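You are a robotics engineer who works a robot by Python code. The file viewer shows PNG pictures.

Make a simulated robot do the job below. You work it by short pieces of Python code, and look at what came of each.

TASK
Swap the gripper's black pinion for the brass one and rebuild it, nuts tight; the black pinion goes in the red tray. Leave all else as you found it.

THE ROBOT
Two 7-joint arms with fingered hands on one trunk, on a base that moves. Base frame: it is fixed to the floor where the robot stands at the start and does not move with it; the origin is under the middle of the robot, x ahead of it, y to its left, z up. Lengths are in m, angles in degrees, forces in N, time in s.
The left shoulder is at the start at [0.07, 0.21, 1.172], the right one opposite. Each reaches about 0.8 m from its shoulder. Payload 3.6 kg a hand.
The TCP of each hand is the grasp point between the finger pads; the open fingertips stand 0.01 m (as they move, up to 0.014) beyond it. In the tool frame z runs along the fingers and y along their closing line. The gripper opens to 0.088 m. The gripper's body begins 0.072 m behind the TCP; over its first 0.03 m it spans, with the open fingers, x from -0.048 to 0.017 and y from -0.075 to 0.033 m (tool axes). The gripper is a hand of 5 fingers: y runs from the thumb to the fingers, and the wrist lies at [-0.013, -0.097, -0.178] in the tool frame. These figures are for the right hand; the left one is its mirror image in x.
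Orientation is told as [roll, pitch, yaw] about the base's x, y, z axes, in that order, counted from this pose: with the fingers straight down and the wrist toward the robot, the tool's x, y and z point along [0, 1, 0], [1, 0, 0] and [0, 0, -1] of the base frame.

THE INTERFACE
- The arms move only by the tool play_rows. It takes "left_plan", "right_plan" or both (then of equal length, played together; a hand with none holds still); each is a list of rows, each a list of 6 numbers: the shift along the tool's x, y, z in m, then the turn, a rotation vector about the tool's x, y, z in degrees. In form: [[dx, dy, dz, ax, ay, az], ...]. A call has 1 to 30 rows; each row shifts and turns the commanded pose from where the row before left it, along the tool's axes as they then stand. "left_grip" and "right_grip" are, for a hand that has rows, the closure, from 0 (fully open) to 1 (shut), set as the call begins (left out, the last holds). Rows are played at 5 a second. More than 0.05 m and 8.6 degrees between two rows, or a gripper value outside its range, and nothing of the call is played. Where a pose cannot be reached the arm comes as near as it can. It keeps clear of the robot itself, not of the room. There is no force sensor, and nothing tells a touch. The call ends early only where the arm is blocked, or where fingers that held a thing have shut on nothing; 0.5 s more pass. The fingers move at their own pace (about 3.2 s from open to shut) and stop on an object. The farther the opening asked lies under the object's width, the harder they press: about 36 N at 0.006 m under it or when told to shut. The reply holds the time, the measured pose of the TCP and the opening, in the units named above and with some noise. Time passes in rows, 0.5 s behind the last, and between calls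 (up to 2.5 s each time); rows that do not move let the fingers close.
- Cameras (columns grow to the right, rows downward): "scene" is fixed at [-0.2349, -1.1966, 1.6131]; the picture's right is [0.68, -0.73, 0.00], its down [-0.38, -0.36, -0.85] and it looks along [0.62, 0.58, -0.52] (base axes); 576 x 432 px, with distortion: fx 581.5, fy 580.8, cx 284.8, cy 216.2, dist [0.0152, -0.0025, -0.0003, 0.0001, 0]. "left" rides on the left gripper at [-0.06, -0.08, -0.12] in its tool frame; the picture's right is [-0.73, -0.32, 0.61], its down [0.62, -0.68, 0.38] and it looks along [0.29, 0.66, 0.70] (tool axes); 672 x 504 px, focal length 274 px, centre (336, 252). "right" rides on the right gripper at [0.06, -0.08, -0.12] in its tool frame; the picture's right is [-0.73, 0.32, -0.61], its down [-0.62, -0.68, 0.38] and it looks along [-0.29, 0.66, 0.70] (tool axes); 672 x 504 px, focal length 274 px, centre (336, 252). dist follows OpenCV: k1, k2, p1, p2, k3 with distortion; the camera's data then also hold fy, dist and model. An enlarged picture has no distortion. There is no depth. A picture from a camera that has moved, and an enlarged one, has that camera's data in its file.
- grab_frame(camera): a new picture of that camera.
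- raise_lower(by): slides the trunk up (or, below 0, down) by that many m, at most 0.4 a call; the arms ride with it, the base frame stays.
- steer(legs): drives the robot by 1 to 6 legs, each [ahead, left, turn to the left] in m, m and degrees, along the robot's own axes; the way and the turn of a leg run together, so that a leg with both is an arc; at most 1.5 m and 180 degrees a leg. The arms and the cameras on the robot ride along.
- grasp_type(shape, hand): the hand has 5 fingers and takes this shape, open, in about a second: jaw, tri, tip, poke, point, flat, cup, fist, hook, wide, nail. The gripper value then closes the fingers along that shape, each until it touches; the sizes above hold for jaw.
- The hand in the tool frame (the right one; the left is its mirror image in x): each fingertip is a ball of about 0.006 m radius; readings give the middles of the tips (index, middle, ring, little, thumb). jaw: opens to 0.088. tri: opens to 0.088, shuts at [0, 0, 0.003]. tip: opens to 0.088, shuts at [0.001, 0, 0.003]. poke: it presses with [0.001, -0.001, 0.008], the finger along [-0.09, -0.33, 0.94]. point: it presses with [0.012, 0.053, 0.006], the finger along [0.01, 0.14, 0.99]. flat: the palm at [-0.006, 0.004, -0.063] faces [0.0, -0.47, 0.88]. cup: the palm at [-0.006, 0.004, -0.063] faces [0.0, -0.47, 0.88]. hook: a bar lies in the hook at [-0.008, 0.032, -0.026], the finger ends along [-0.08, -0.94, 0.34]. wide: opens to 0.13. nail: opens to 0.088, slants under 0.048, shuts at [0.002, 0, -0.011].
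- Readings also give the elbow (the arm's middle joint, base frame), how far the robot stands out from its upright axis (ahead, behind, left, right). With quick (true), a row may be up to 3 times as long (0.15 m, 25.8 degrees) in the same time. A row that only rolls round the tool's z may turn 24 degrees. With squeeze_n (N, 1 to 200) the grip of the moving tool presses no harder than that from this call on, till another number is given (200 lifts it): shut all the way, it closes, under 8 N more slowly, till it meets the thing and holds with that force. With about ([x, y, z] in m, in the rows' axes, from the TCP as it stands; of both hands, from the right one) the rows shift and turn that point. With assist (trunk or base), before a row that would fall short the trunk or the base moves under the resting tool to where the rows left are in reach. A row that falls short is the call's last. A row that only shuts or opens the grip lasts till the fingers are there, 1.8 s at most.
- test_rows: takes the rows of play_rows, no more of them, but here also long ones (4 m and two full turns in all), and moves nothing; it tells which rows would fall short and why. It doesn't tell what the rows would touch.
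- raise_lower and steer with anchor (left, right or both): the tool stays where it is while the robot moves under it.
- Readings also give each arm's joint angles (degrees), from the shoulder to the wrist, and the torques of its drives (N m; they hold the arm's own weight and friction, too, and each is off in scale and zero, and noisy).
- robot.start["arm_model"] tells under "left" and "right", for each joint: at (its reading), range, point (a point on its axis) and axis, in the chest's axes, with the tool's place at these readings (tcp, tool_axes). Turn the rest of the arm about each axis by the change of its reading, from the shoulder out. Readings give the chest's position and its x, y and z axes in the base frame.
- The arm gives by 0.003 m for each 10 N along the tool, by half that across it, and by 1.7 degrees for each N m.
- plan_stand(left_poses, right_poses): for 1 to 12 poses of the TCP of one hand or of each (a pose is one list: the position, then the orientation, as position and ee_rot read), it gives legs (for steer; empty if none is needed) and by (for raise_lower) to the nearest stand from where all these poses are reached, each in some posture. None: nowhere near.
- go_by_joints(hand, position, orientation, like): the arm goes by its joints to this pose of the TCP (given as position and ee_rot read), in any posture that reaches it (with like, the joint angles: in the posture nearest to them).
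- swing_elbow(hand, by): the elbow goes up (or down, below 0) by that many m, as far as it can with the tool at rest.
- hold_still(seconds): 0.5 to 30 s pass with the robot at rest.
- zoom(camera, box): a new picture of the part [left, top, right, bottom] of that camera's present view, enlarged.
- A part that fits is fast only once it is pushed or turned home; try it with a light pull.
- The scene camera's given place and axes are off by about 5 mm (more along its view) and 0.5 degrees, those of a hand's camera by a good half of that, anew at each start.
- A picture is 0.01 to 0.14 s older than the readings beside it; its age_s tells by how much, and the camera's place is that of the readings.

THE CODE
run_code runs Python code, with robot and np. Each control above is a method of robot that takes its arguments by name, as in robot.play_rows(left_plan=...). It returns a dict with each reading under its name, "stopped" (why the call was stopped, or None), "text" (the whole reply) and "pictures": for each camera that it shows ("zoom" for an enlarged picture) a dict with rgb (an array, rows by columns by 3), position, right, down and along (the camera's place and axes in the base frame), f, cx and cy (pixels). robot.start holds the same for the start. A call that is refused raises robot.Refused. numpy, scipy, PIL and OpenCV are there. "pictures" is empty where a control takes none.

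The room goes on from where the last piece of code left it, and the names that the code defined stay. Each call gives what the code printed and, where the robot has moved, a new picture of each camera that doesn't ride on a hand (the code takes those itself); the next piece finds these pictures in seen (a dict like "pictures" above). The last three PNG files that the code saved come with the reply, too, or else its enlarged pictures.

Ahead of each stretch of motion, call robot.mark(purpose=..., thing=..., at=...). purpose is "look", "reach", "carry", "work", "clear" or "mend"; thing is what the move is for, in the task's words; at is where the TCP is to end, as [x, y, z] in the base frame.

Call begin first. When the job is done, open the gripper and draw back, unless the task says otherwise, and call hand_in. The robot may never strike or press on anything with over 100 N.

Request:
begin()

```text
The code runs in /workdir/runs/start0.
clock: 0.0
left_position: [0.4052, -0.0751, 1.091]
left_ee_rot: [0.0, 0.0, 0.1]
left_width: 0.088
left_shape: jaw
left_fingertips: [[-0.0047, 0.0489, 0.0027], [0.01, 0.0494, 0.0031], [0.0235, 0.0495, -0.0001], [0.0361, 0.0478, -0.0166], [0.0001, -0.0493, 0.0005]]
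left_joint angles: [126.0, 7.6, -101.2, 114.7, 84.3, -80.1, 107.9]
left_joint torques: [14.23, 2.6, 7.0, -4.12, -0.61, -0.1, 0.26]
left_elbow: [0.3219, 0.2243, 1.3455]
right_position: [0.2155, -0.6452, 1.0299]
right_ee_rot: [0.1, 0.1, 0.0]
right_width: 0.0877
right_shape: jaw
right_fingertips: [[0.0045, 0.0489, 0.0026], [-0.0093, 0.0502, 0.0026], [-0.0235, 0.0501, -0.0008], [-0.0355, 0.0483, -0.0155], [0.0011, -0.0502, 0.0015]]
right_joint angles: [81.8, 130.2, -82.0, 94.4, 118.6, -61.8, -41.0]
right_joint torques: [-3.01, 2.07, 5.84, -0.8, 0.4, 0.31, -0.05]
right_elbow: [-0.103, -0.4637, 1.2003]
trunk travel left (down, up): [-0.707, 0.233]
robot x, y, heading: [0.0, 0.0008, 0.0]
stands out: [0.468, 0.267, 0.285, 0.71]
chest position: [0.0008, -0.0026, 1.1713]
chest axes: [[1.0, 0.0, -0.0011], [0.0, 1.0, 0.0021], [0.0011, -0.0021, 1.0]]
at 0 s; pictures: scene
```

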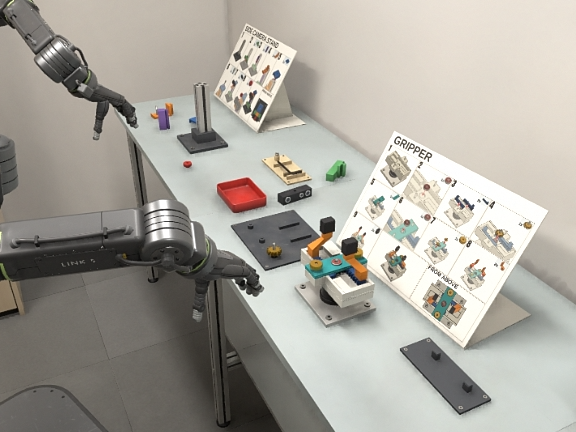

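```python
from PIL import Image
import json
print(robot.start.keys())
print(robot.start['arm_model'])
def sv(p,name):
    Image.fromarray(p['rgb']).save(name)
r=robot.zoom(camera='scene',box=[330,120,560,350]); print(r['text']); 
print({k:v for k,v in r['pictures']['zoom'].items() if k!='rgb'}, r['pictures']['zoom']['rgb'].shape)
sv(r['pictures']['zoom'],'a.png')
r=robot.zoom(camera='scene',box=[280,205,400,335]); sv(r['pictures']['zoom'],'b.png')
r=robot.zoom(camera='scene',box=[205,165,335,280]); sv(r['pictures']['zoom'],'c.png')
```

```text
dict_keys(['stopped', 'text', 'clock', 'left_position', 'left_ee_rot', 'left_width', 'left_shape', 'left_fingertips', 'left_joint angles', 'left_joint torques', 'left_elbow', 'right_position', 'right_ee_rot', 'right_width', 'right_shape', 'right_fingertips', 'right_joint angles', 'right_joint torques', 'right_elbow', 'trunk travel left (down, up)', 'robot x, y, heading', 'stands out', 'chest position', 'chest axes', 'pictures', 'arm_model'])
{'left': {'at': [126.01, 7.58, -101.19, 114.74, 84.26, -80.1, 107.89], 'range': [[-66.0, 170.0], [-23.0, 147.0], [-147.0, 147.0], [2.0, 144.0], [-164.0, 164.0], [-81.0, 81.0], [-172.0, 172.0]], 'point': [[0.0687, 0.1448, -0.0001], [0.0687, 0.2127, -0.0002], [0.1425, 0.225, 0.0535], [0.3209, 0.2253, 0.1764], [0.332, 0.1294, 0.1615], [0.305, -0.0565, 0.099], [0.3381, -0.0567, 0.0551]], 'axis': [[0.0, -1.0, 0.0021], [-0.5888, 0.0017, 0.8083], [-0.8013, -0.1331, -0.5833], [0.5569, 0.1907, -0.8084], [0.1366, 0.939, 0.3156], [-0.7595, 0.3038, -0.5752], [-0.6031, 0.0026, 0.7977]], 'slides': [False, False, False, False, False, False, False], 'tcp': [0.4022, -0.0698, -0.0786], 'tool_axes': [[-0.0013, 1.0, -0.0042], [1.0, 0.0013, 0.0016], [0.0016, -0.0042, -1.0]]}, 'right': {'at': [81.77, 130.17, -81.98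, 94.38, 118.64, -61.76, -41.04], 'range': [[-66.0, 170.0], [-23.0, 147.0], [-147.0, 147.0], [2.0, 144.0], [-164.0, 164.0], [-81.0, 81.0], [-172.0, 172.0]], 'point': [[0.0687, -0.1399, 0.0005], [0.0687, -0.2078, 0.0007], [0.01, -0.2781, 0.0092], [-0.1048, -0.4608, 0.0302], [-0.0456, -0.5383, 0.0353], [0.1158, -0.6528, 0.0402], [0.149, -0.653, -0.0037]], 'axis': [[0.0, -1.0, 0.0021], [-0.142, -0.0021, -0.9899], [-0.6385, -0.7639, 0.0932], [0.0351, 0.0921, 0.9951], [0.8153, -0.5785, 0.0248], [-0.524, -0.7555, -0.3932], [0.6026, -0.0027, -0.798]], 'slides': [False, False, False, False, False, False, False], 'tcp': [0.2129, -0.6408, -0.1376], 'tool_axes': [[0.0002, 1.0, -0.0032], [1.0, -0.0002, 0.001], [0.001, -0.0032, -1.0]]}}
1.89 times; it has an f, cx and cy of its own
{'position': array([-0.2349, -1.1966,  1.6131]), 'right': array([ 0.6805, -0.7328,  0.    ]), 'down': array([-0.3839, -0.3565, -0.8518]), 'along': array([ 0.6242,  0.5796, -0.5239]), 'f': 1100.0, 'cx': 24.9, 'cy': 181.9, 'age_s': 0.028} (435, 576, 3)
at 0 s; pictures: a.png, b.png, c.png
```

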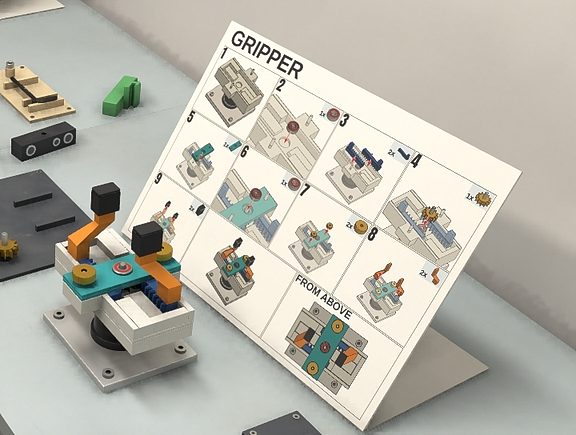

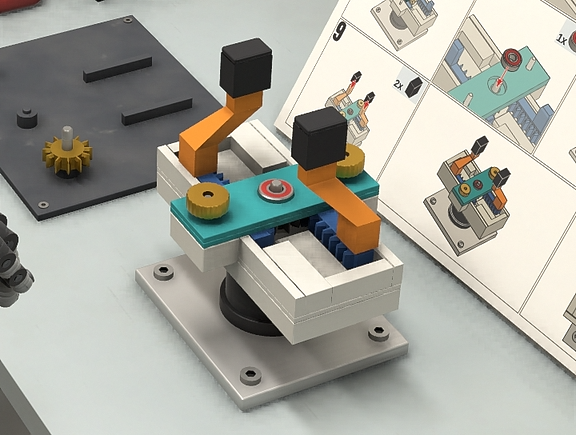

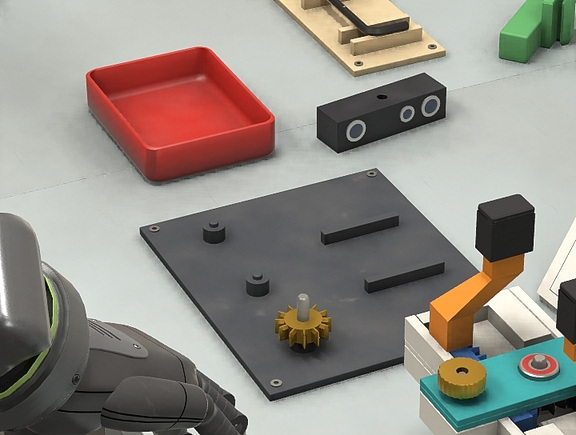

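```python
def zm(cam,box,name,scale=1):
    r=robot.zoom(camera=cam,box=box); p=r['pictures']['zoom']
    im=Image.fromarray(p['rgb'])
    if scale!=1: im=im.resize((int(im.width*scale),int(im.height*scale)),Image.LANCZOS)
    im.save(name); return p
zm('scene',[375,145,471,217],'a.png',2)
zm('scene',[445,185,545,270],'b.png',2)
zm('scene',[355,185,455,260],'c.png',2)
```

```text
at 0 s; pictures: a.png, b.png, c.png
```

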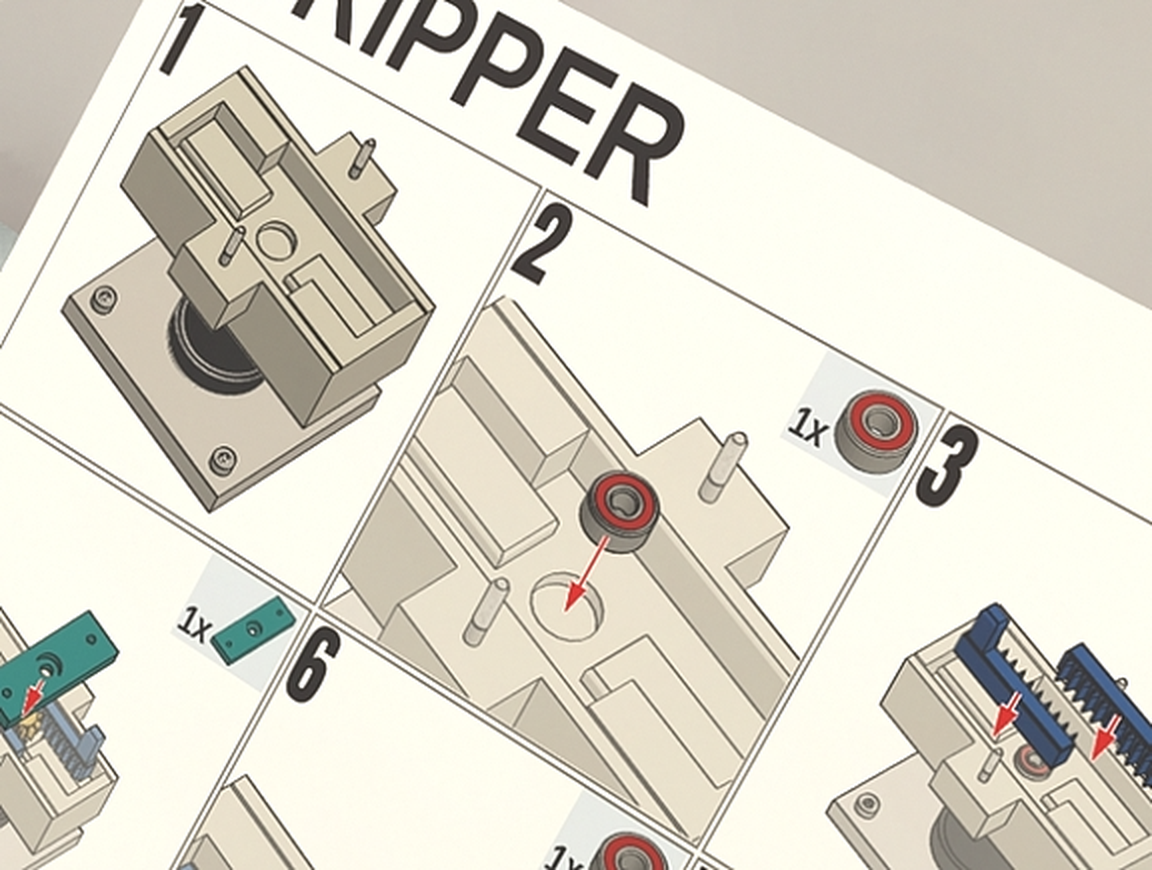

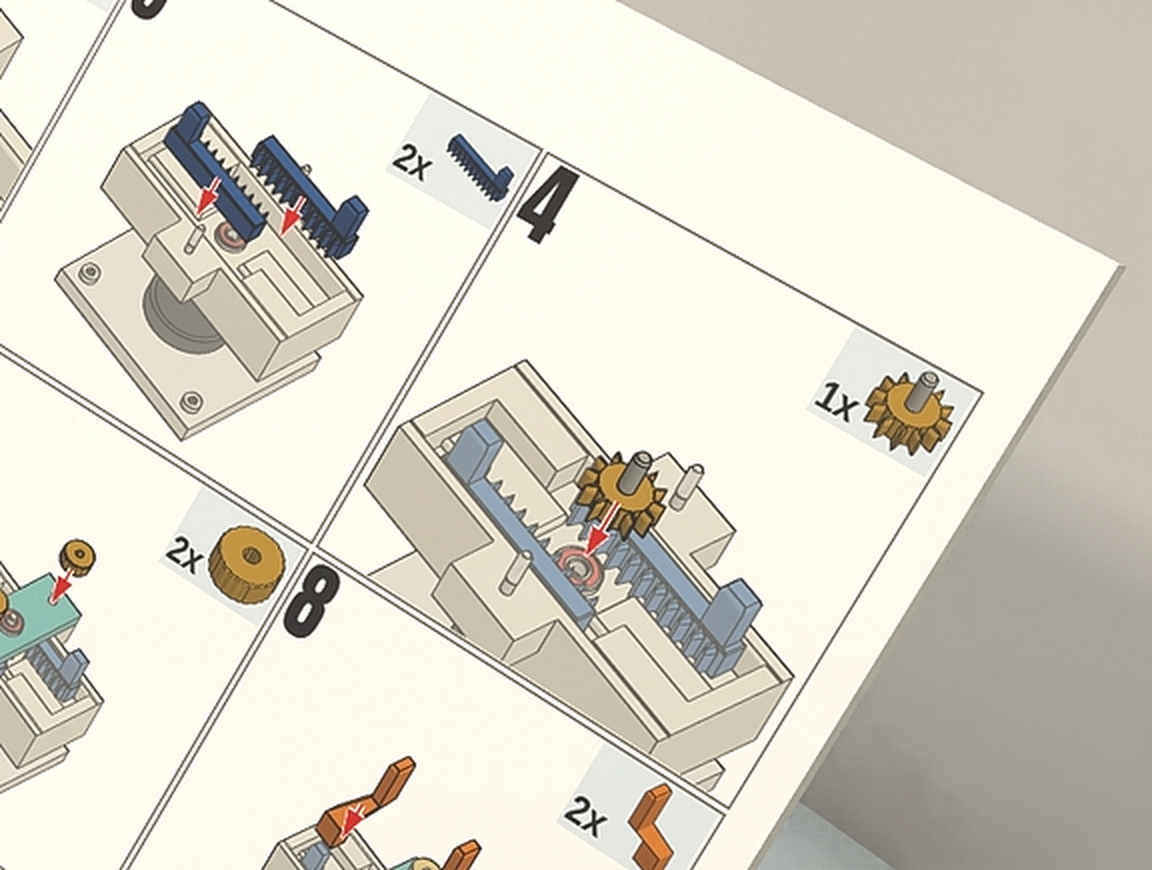

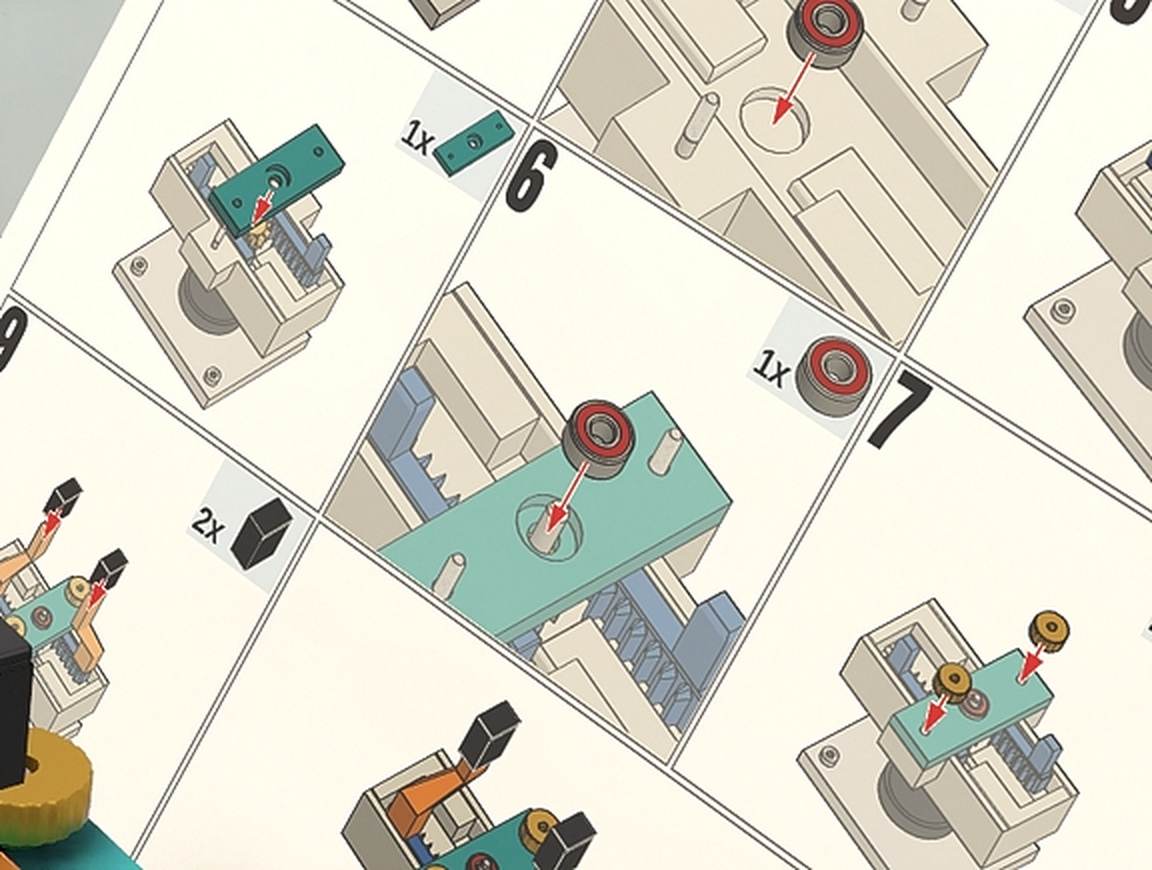

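```python
zm('scene',[410,225,506,297],'a.png',2)
zm('scene',[400,265,496,337],'b.png',2)
zm('scene',[290,235,386,307],'c.png',2)
```

```text
at 0 s; pictures: a.png, b.png, c.png
```

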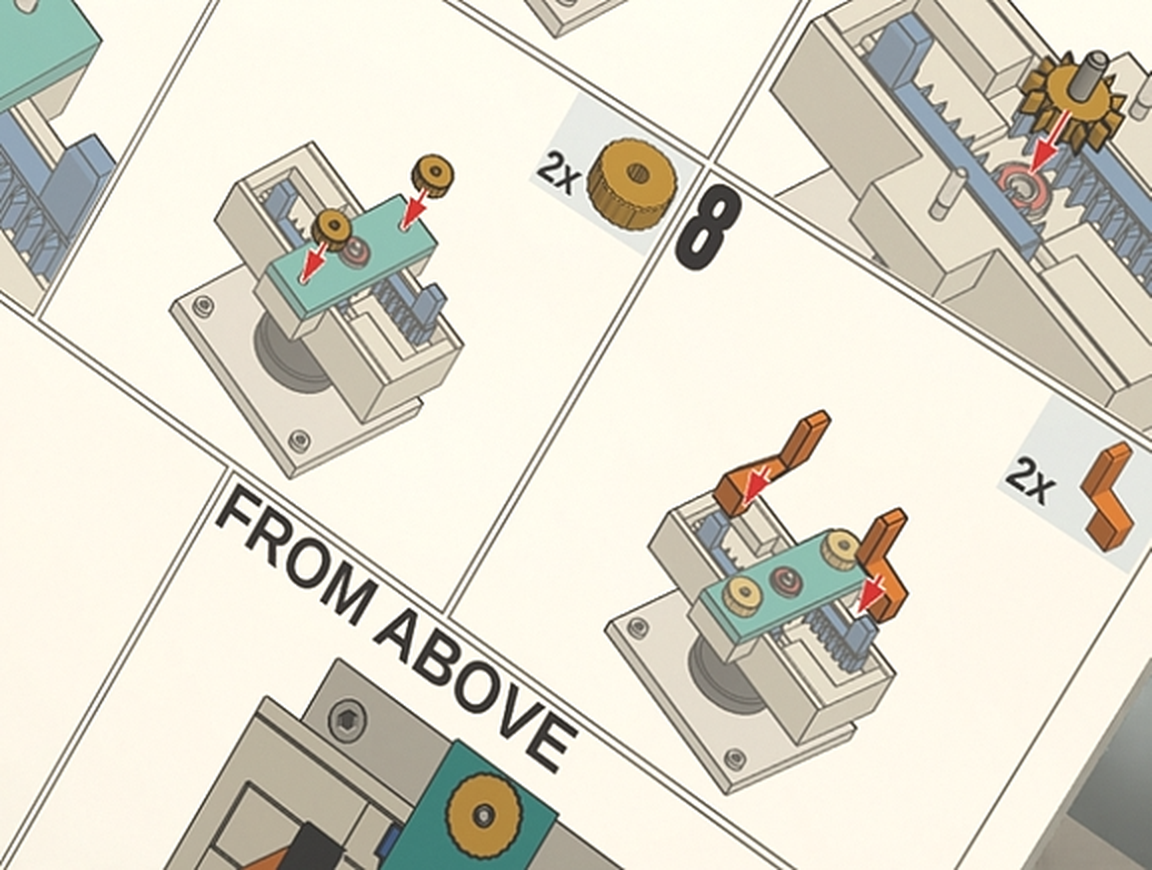

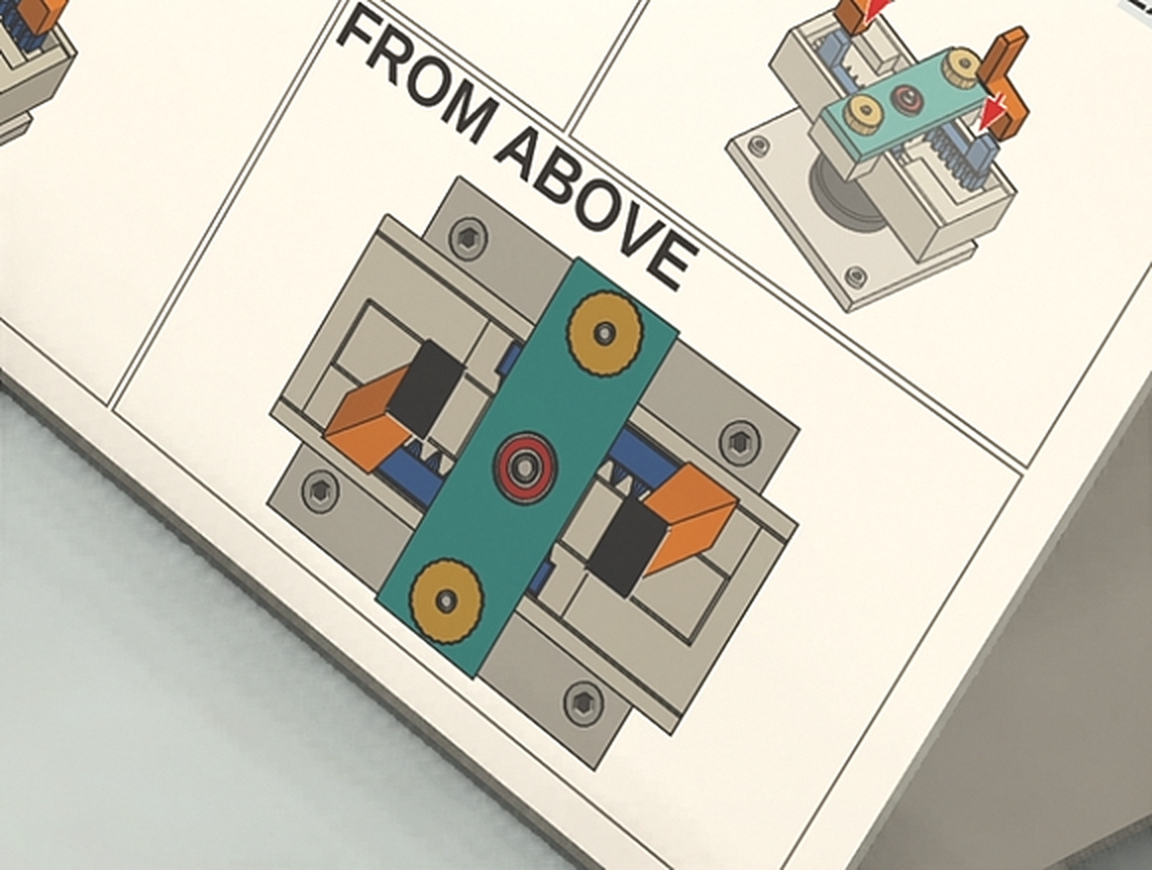

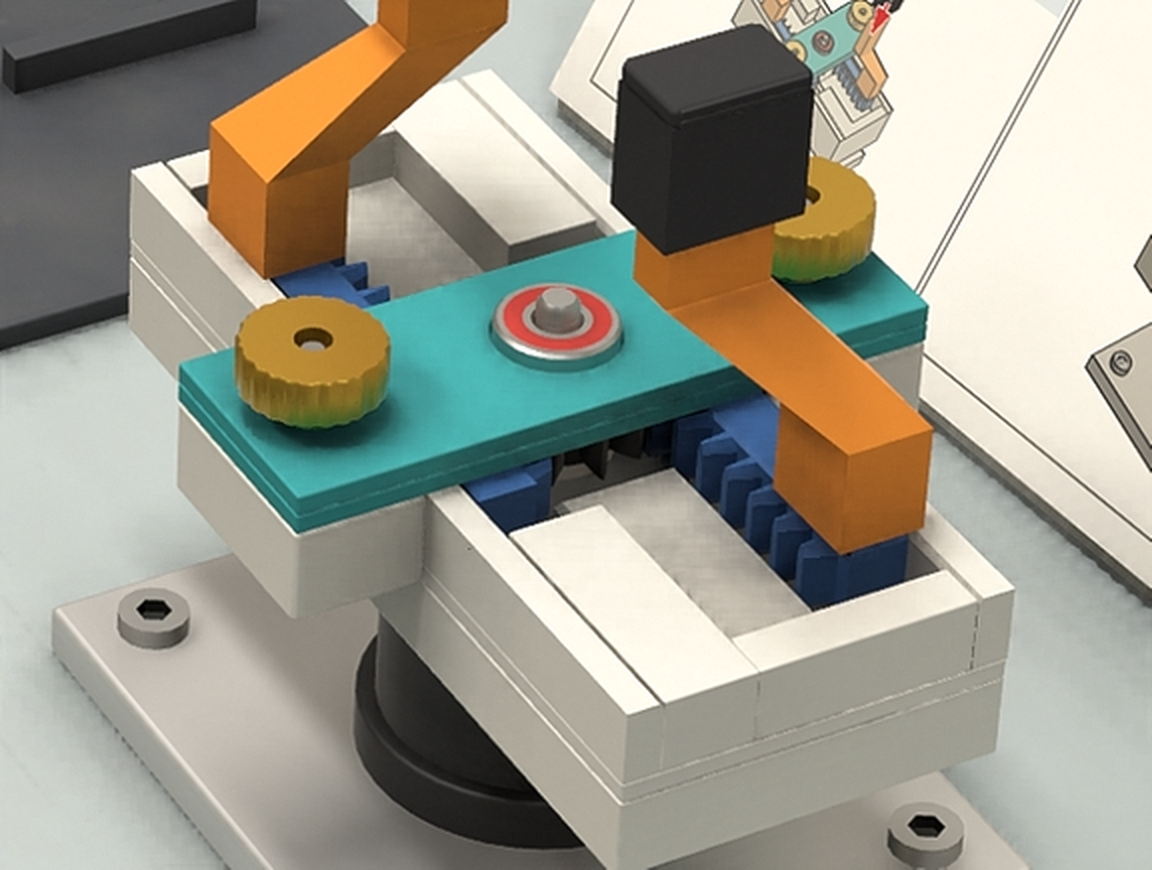

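```python
r=robot.grab_frame(camera='right'); pr=r['pictures']['right']; sv(pr,'a.png'); print({k:v for k,v in pr.items() if k!='rgb'})
r=robot.grab_frame(camera='left'); pl=r['pictures']['left']; sv(pl,'b.png');print({k:v for k,v in pl.items() if k!='rgb'})
zm('scene',[390,325,510,420],'c.png',2)
print({k:v for k,v in robot.start['pictures']['scene'].items() if k!='rgb'})
```

```text
{'position': array([ 0.1359, -0.5865,  1.1506]), 'right': array([ 0.3228, -0.7271,  0.6058]), 'down': array([-0.6827, -0.6222, -0.3831]), 'along': array([ 0.6555, -0.2899, -0.6973]), 'f': 274.4, 'cx': 336.0, 'cy': 252.0, 'age_s': 0.048}
{'position': array([ 0.3249, -0.1342,  1.2121]), 'right': array([-0.323 , -0.7266, -0.6064]), 'down': array([-0.6826,  0.6226, -0.3825]), 'along': array([ 0.6555,  0.2904, -0.6971]), 'f': 274.4, 'cx': 336.0, 'cy': 252.0, 'age_s': 0.021}
{'position': array([-0.2349, -1.1966,  1.6131]), 'right': array([ 0.6805, -0.7328,  0.    ]), 'down': array([-0.3839, -0.3565, -0.8518]), 'along': array([ 0.6242,  0.5796, -0.5239]), 'f': 581.5, 'cx': 284.8, 'cy': 216.2, 'fy': 580.8, 'dist': array([ 0.0152, -0.0025, -0.0003,  0.0001,  0.    ]), 'model': 'radial', 'age_s': 0.028}
at 0 s; pictures: a.png, b.png, c.png
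```

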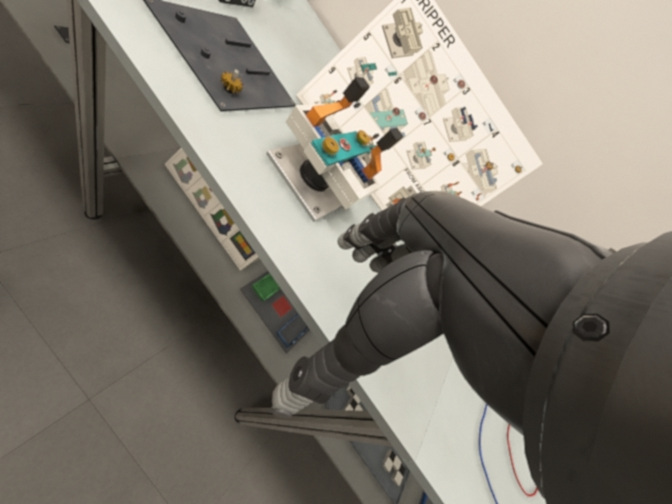

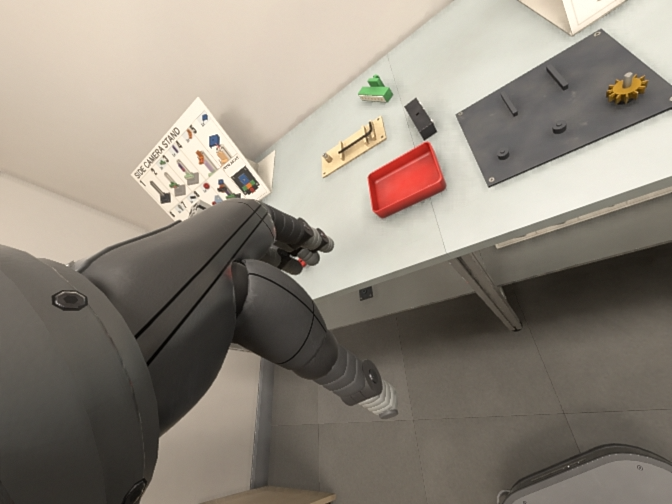

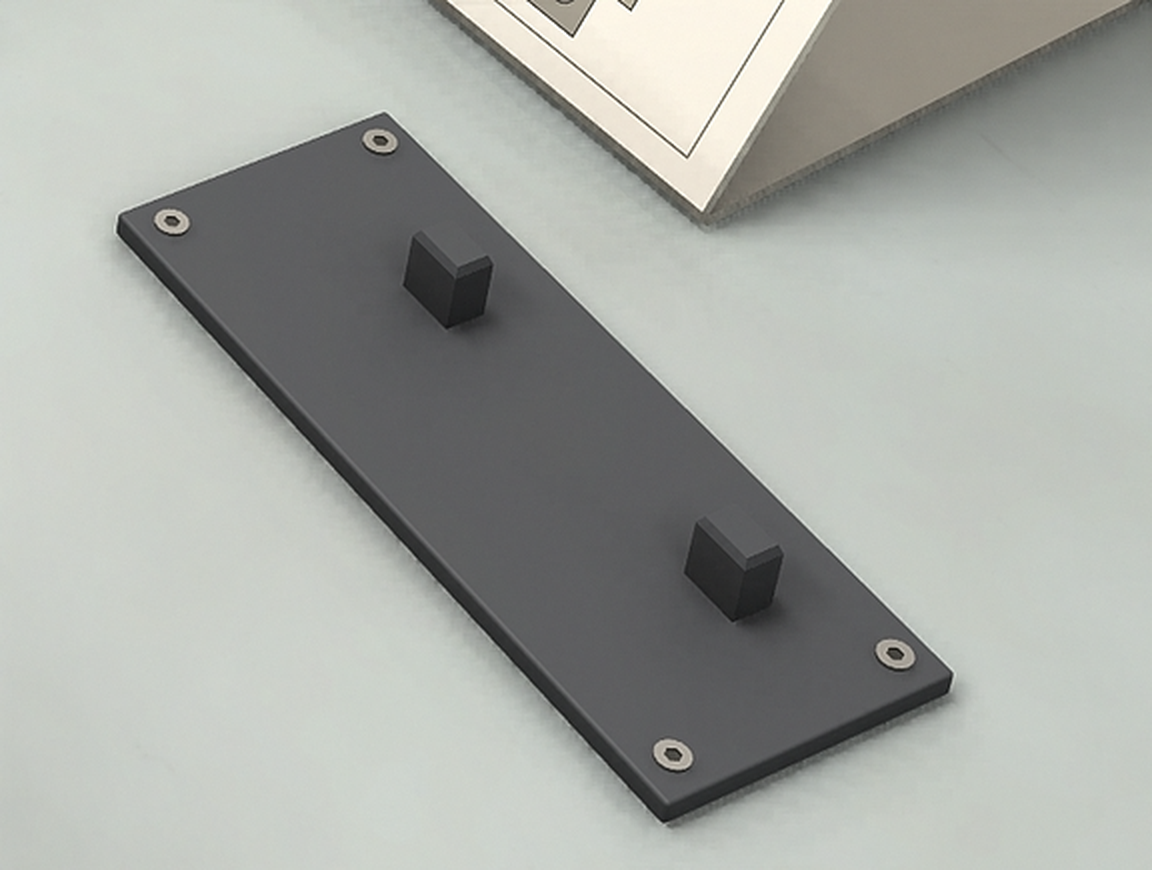

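```python
P={}
P['r0']=zm('right',[260,70,420,230],'a.png',2)
P['r1']=zm('right',[140,0,310,120],'b.png',2)
P['l0']=zm('left',[440,20,672,200],'c.png',2)
for k in P: print(k,P[k]['rgb'].shape,P[k]['f'],P[k]['cx'],P[k]['cy'])
```

```text
r0 (504, 672, 3) 864.3 323.4 573.3
r1 (504, 672, 3) 1084.6 774.8 996.1
l0 (504, 672, 3) 768.3 -268.8 649.6
at 0 s; pictures: a.png, b.png, c.png
```

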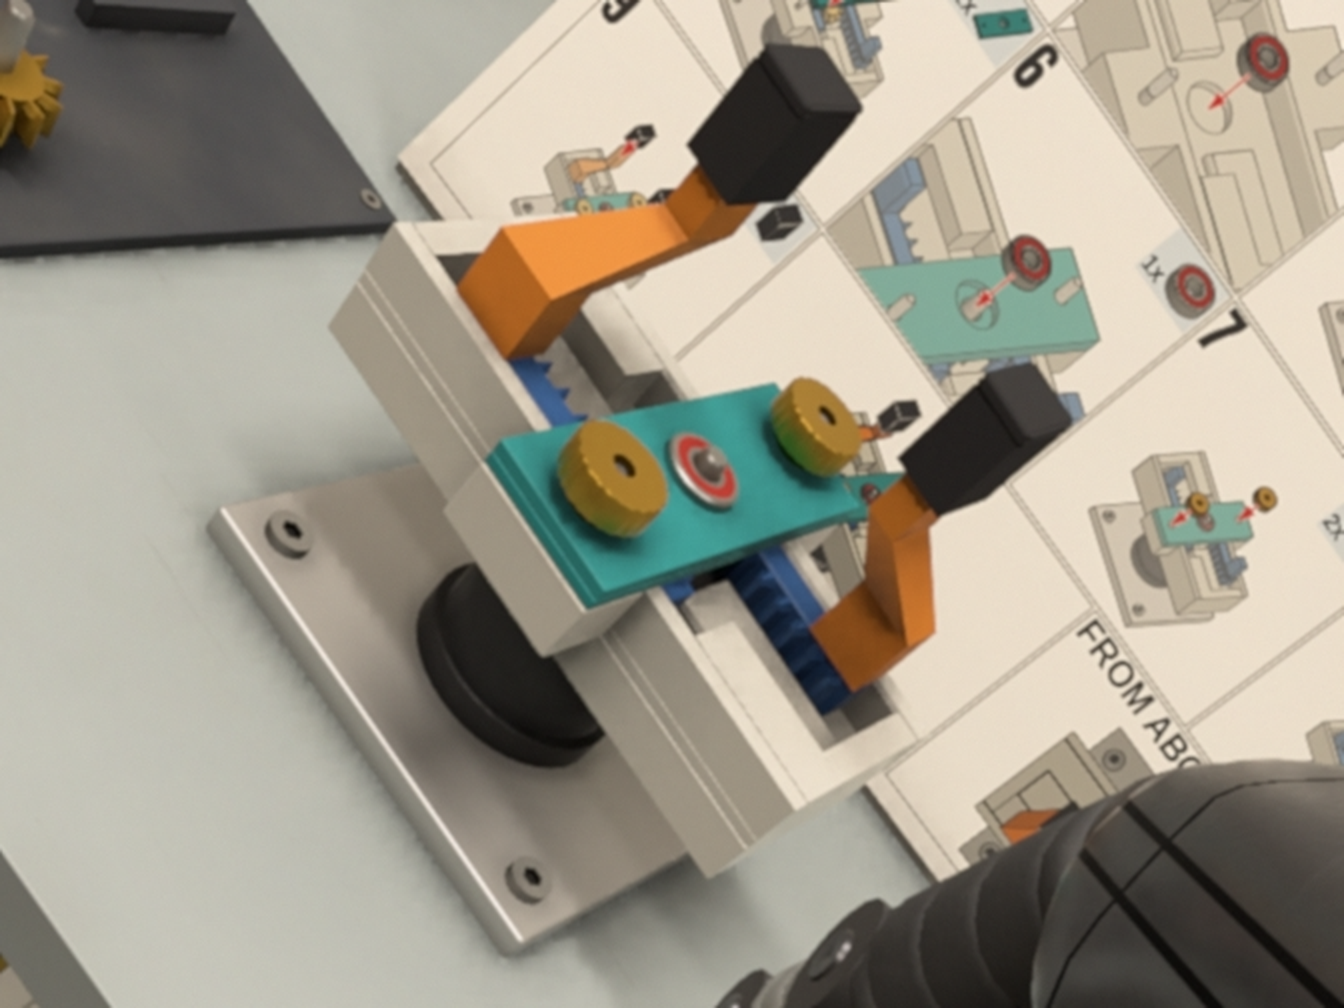

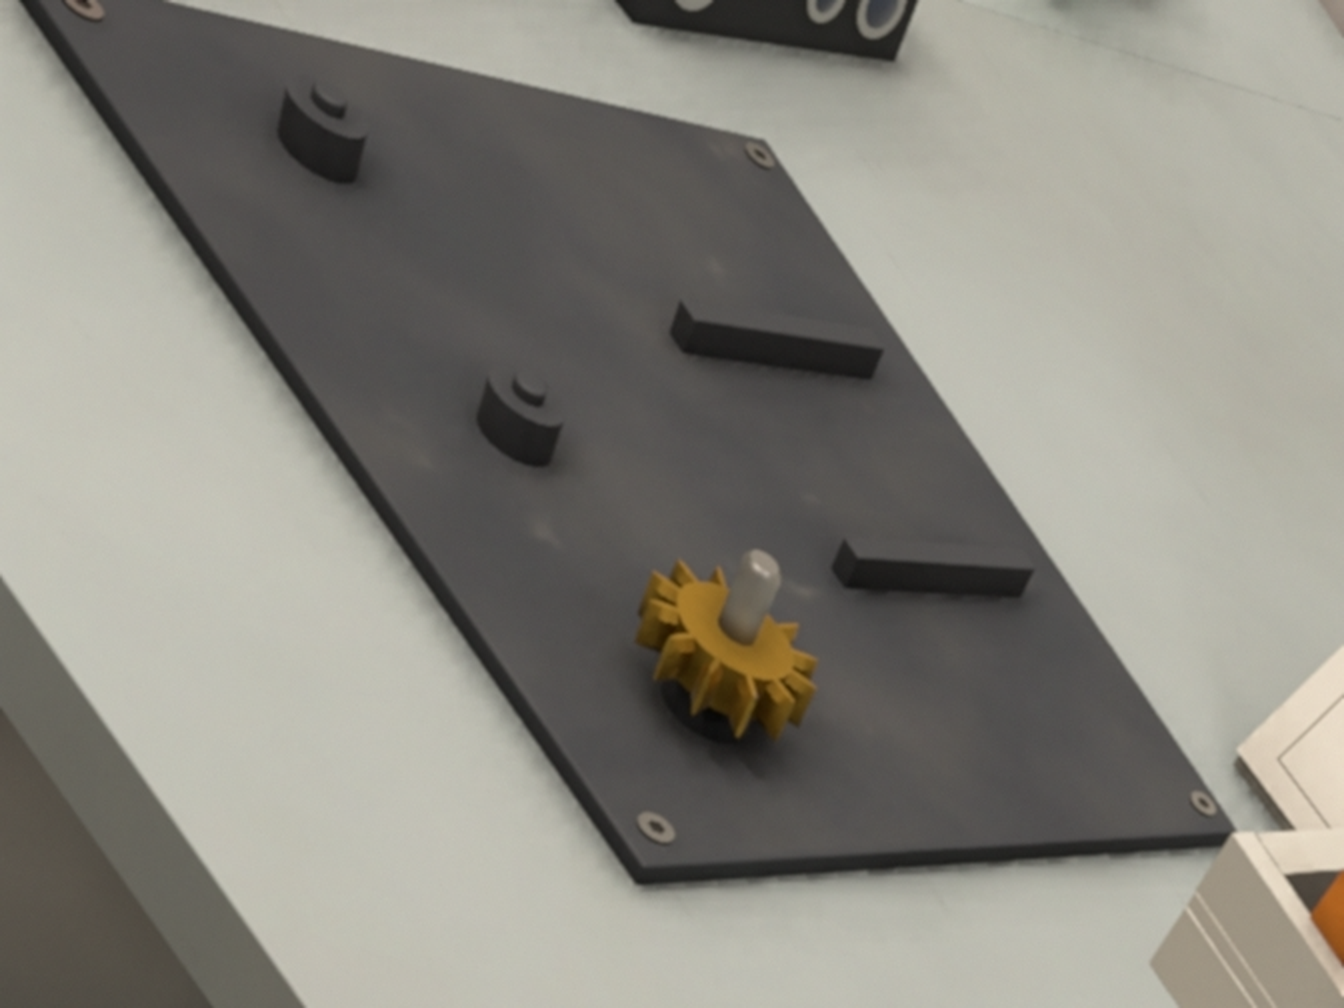

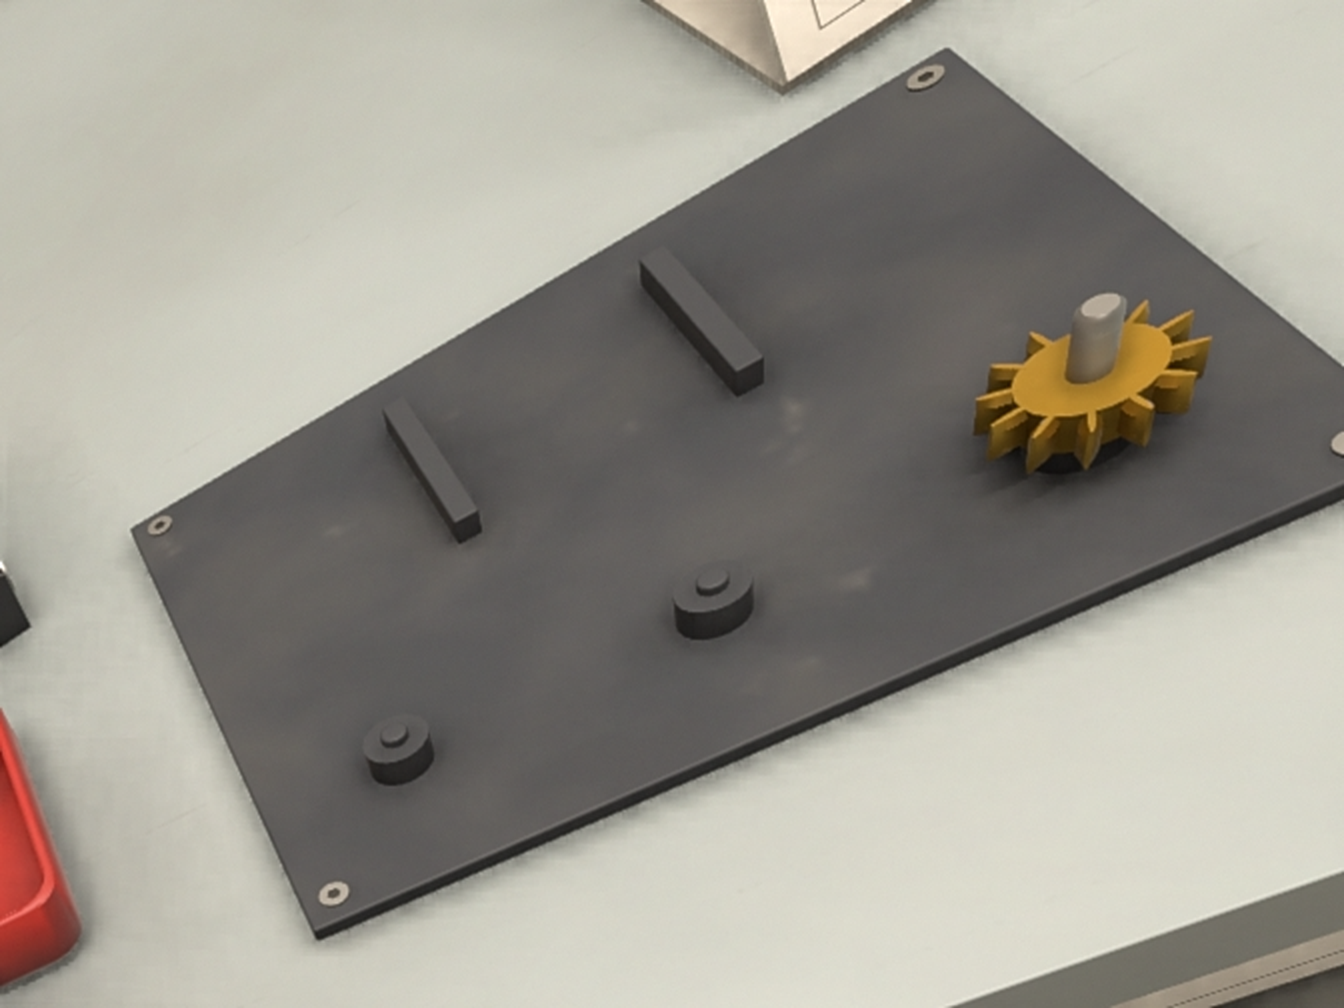

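```python
P['s0']=zm('scene',[280,210,400,330],'a.png',2)
P['s1']=zm('scene',[220,195,330,275],'b.png',2)
P['s2']=zm('scene',[290,215,386,287],'c.png',2)
for k in P: print(k,P[k]['rgb'].shape,P[k]['f'],P[k]['cx'],P[k]['cy'])
```

```text
r0 (504, 672, 3) 864.3 323.4 573.3
r1 (504, 672, 3) 1084.6 774.8 996.1
l0 (504, 672, 3) 768.3 -268.8 649.6
s0 (435, 576, 3) 2107.3 87.9 22.5
s1 (435, 576, 3) 3043.4 339.2 119.0
s2 (435, 576, 3) 3489.8 -31.2 8.5
at 0 s; pictures: a.png, b.png, c.png
```

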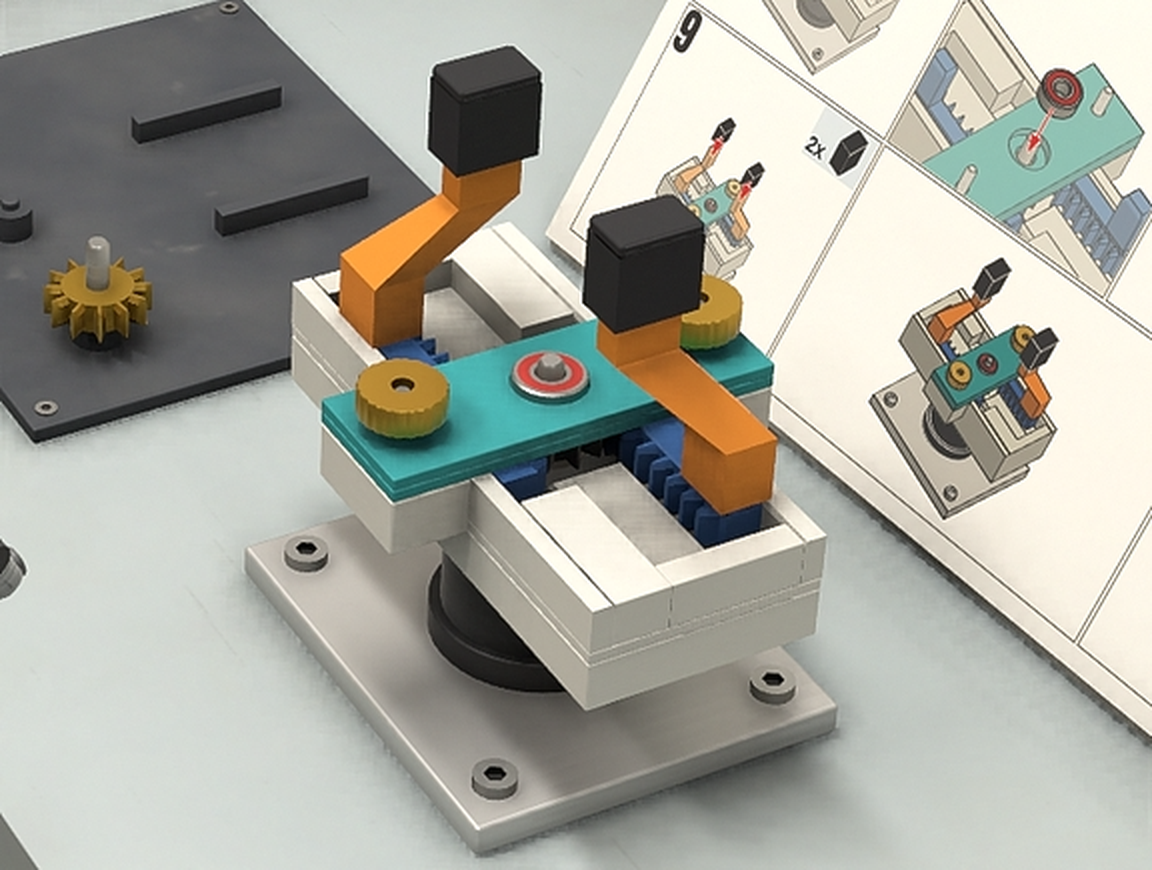

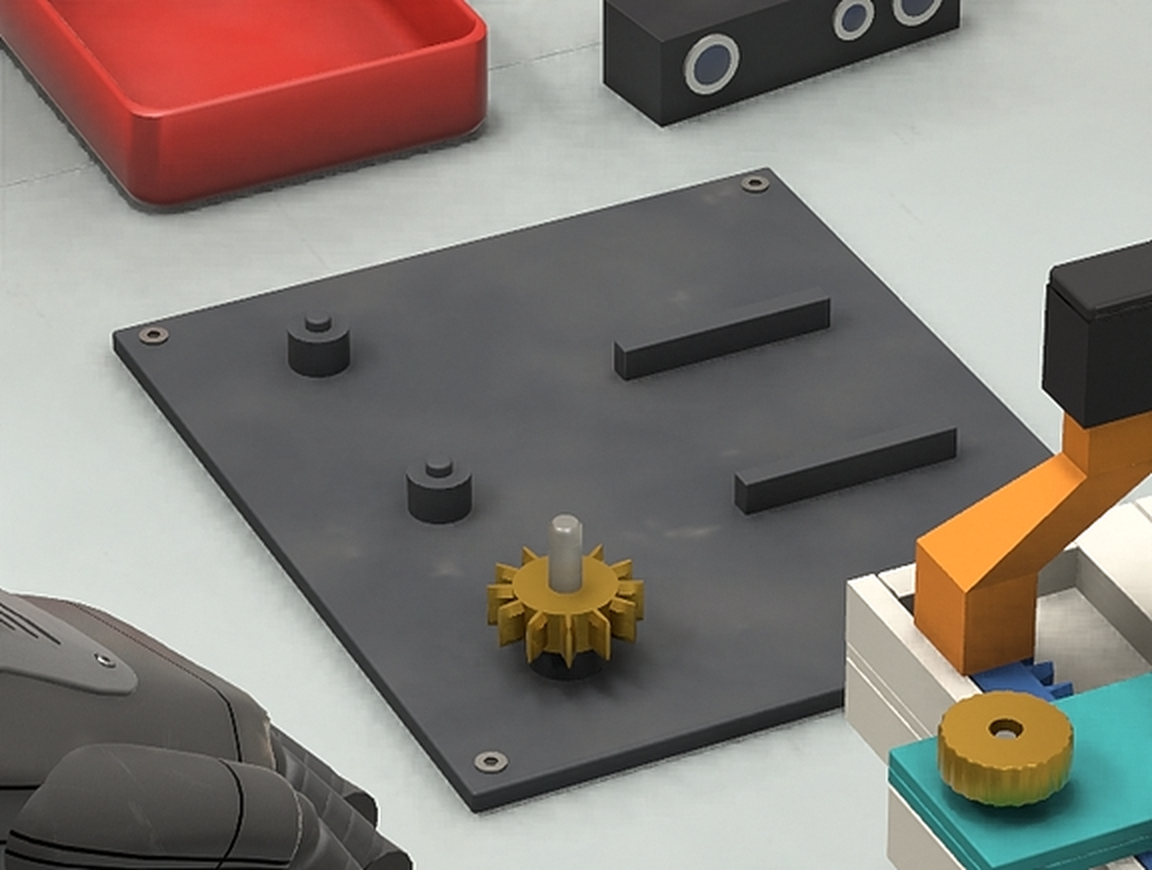

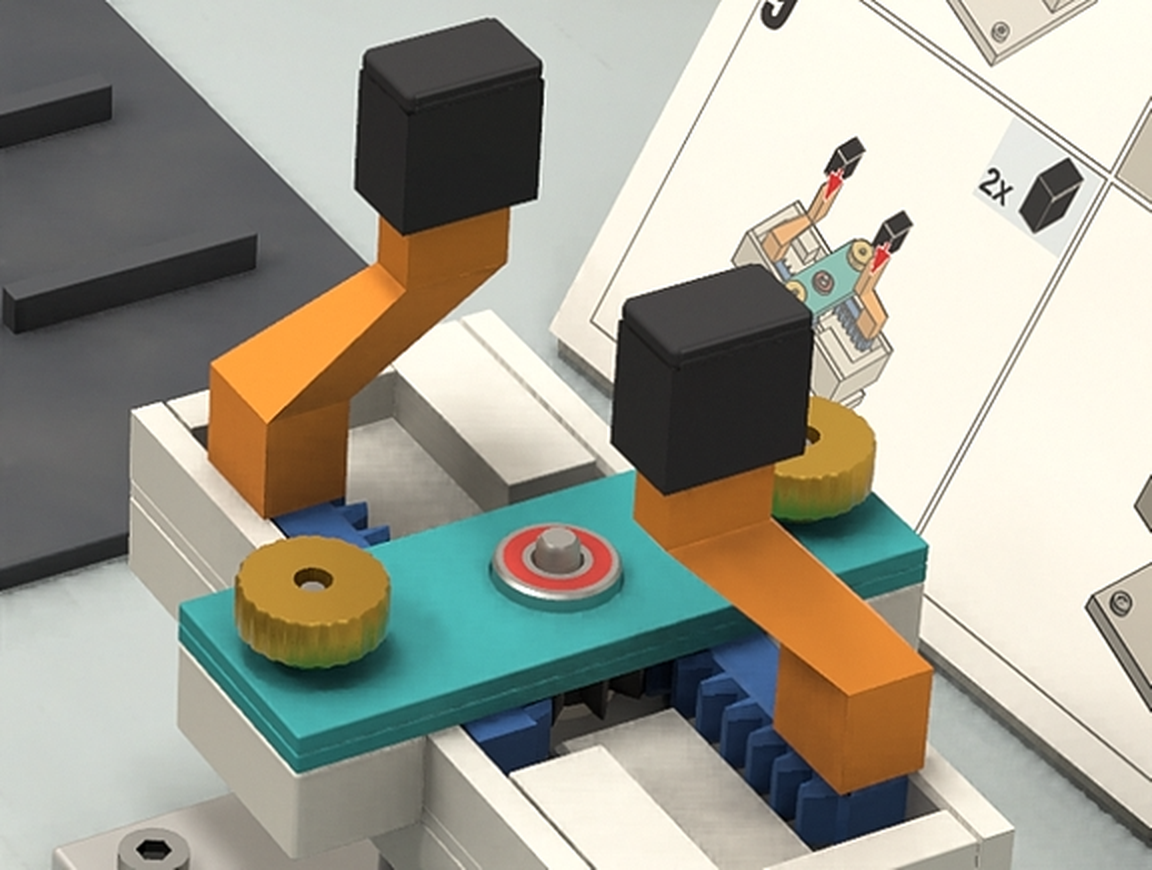

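```python
np.set_printoptions(precision=4,suppress=True,linewidth=150)
from scipy.spatial.transform import Rotation as Rot
from scipy.optimize import least_squares
def ray(p,u,v,s=2):
    u/=s; v/=s
    d=np.array(p['along'])+np.array(p['right'])*(u-p['cx'])/p['f']+np.array(p['down'])*(v-p['cy'])/p.get('fy',p['f'])
    return np.array(p['position']),d/np.linalg.norm(d)
def proj(p,X,s=2):
    d=np.array(X)-p['position']; z=d@p['along']
    return np.stack([(p['cx']+p['f']*(d@p['right'])/z)*s,(p['cy']+p.get('fy',p['f'])*(d@p['down'])/z)*s],-1)
def tri(obs):
    A=np.zeros((3,3));b=np.zeros(3);rs=[]
    for k,u,v in obs:
        o,d=ray(P[k],u,v); M=np.eye(3)-np.outer(d,d);A+=M;b+=M@o;rs.append((o,M))
    X=np.linalg.solve(A,b)
    return X,np.array([np.linalg.norm(M@(X-o)) for o,M in rs])
def onz(k,u,v,z):
    o,d=ray(P[k],u,v); return o+d*(z-o[2])/d[2]
OBS={
'mat_nr':[('s1',491,762),('r1',656,827),('s0',46,408)],
'mat_nl':[('s1',153,335),('l0',334,893),('r1',84,3)],
'mat_fl':[('s1',755,184),('l0',160,525),('r1',760,154)],
'mat_fr':[('l0',925,77),('r1',1203,802)],
'peg1':[('s1',317,318),('l0',394,733),('r1',330,96)],
'peg2':[('s1',439,464),('l0',712,579),('r1',530,385)],
'bp_top':[('s1',566,521),('l0',1101,305),('r1',762,564)],
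'nutN':[('s2',313,579),('r0',624,465)],
'shaft':[('s2',559,538),('r0',714,459)],
'cov_nl':[('s2',181,604),('r0',503,438)],
'cov_nr':[('s2',301,740),('r0',603,591)],
'cov_fr':[('s2',927,546),('r0',866,506)],
'b_nl':[('s0',306,549),('r0',292,530)],
'b_nr':[('s0',494,774),('r0',531,877)],
'h_nl':[('s0',293,282),('r0',398,224)],
'h_nr':[('s0',594,613),('r0',797,810)],
'h_fr':[('s0',826,537),('r0',916,738)],
'fL_a':[('s2',211,362),('r0',504,228)],
'fL_b':[('s2',269,421),('r0',552,299)],
'fL_c':[('s2',266,517),('r0',507,359)],
'fR_b':[('s2',849,694),('r0',907,645)],
'fR_c':[('s2',843,794),('r0',853,691)],
'fR_d':[('s2',931,671),('r0',935,628)],
'padL_a':[('s2',357,187),('r0',689,146)],
'padL_b':[('s2',404,235),('r0',727,204)],
'padL_c':[('s2',538,199),('r0',788,198)],
'padR_a':[('s2',612,441),('r0',899,458)],
'padR_b':[('s2',666,494),('r0',940,516)],
'rail1_a':[('s1',626,351),('l0',457,521),('r1',694,322)],
'rail1_b':[('s1',830,298),('l0',406,399),('r1',882,349)],
'rail2_a':[('s1',748,485),('l0',738,371),('r1',859,560)],
'rail2_b':[('s1',957,428),('l0',666,249),('r1',1032,570)],
}
for k,o in OBS.items(): print(k,*tri(o))
```

```text
mat_nr [ 0.5239 -0.4368  0.8215] [0.0023 0.0046 0.0023]
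mat_nl [ 0.595  -0.2531  0.8211] [0.004  0.0012 0.003 ]
mat_fl [ 0.7493 -0.3109  0.8211] [0.0054 0.0022 0.0033]
mat_fr [ 0.6814 -0.4928  0.8245] [0.0005 0.0005]
peg1 [ 0.6153 -0.2898  0.8325] [0.0042 0.0014 0.0029]
peg2 [ 0.5906 -0.3558  0.8327] [0.0044 0.0015 0.0031]
bp_top [ 0.5664 -0.4199  0.8579] [0.0039 0.0015 0.0026]
nutN [ 0.4983 -0.6015  0.9282] [0.0038 0.0038]
shaft [ 0.543  -0.6184  0.921 ] [0.0035 0.0035]
cov_nl [ 0.4929 -0.5776  0.9141] [0.0039 0.0039]
cov_nr [ 0.4793 -0.616   0.9127] [0.0037 0.0037]
cov_fr [ 0.5903 -0.661   0.9167] [0.0047 0.0047]
b_nl [ 0.5203 -0.5496  0.8297] [0.0037 0.0037]
b_nr [ 0.4806 -0.6546  0.83  ] [0.0036 0.0036]
h_nl [ 0.5368 -0.5272  0.9077] [0.0037 0.0037]
h_nr [ 0.479  -0.6856  0.9062] [0.0041 0.0041]
h_fr [ 0.5492 -0.7099  0.9029] [0.0031 0.0031]
fL_a [ 0.5344 -0.5472  0.9283] [0.0036 0.0036]
fL_b [ 0.5287 -0.5655  0.9275] [0.0037 0.0037]
fL_c [ 0.5286 -0.5658  0.9076] [0.0039 0.0039]
fR_b [ 0.5348 -0.685   0.9274] [0.004 0.004]
fR_c [ 0.5353 -0.6853  0.9067] [0.004 0.004]
fR_d [ 0.55   -0.6903  0.9274] [0.0048 0.0048]
padL_a [ 0.547  -0.5677  0.9679] [0.0038 0.0038]
padL_b [ 0.5423 -0.5821  0.9672] [0.0041 0.0041]
padL_c [ 0.5662 -0.5917  0.9679] [0.0046 0.0046]
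padR_a [ 0.518  -0.6463  0.9677] [0.0039 0.0039]
padR_b [ 0.5126 -0.6615  0.9677] [0.0042 0.0042]
rail1_a [ 0.6639 -0.3473  0.8258] [0.0048 0.0019 0.003 ]
rail1_b [ 0.7112 -0.3697  0.8289] [0.0047 0.0016 0.0032]
rail2_a [ 0.6411 -0.4082  0.826 ] [0.0049 0.0018 0.0032]
rail2_b [ 0.6886 -0.4299  0.8288] [0.0046 0.0015 0.0032]
at 0 s; pictures: none, as the robot has not moved
```

```python
P['sh_l']=zm('scene',[20,30,160,150],'a.png',2)
P['sh_r']=zm('scene',[130,190,290,330],'b.png',2)
P['s_all']=zm('scene',[0,0,576,432],'c.png',2)
P['s3']=robot.zoom(camera='scene',box=[390,325,510,420])['pictures']['zoom']
P['s4']=robot.zoom(camera='scene',box=[205,165,335,280])['pictures']['zoom']
P['r_all']=pr;P['l_all']=pl
```

```text
at 0 s; pictures: a.png, b.png, c.png
```

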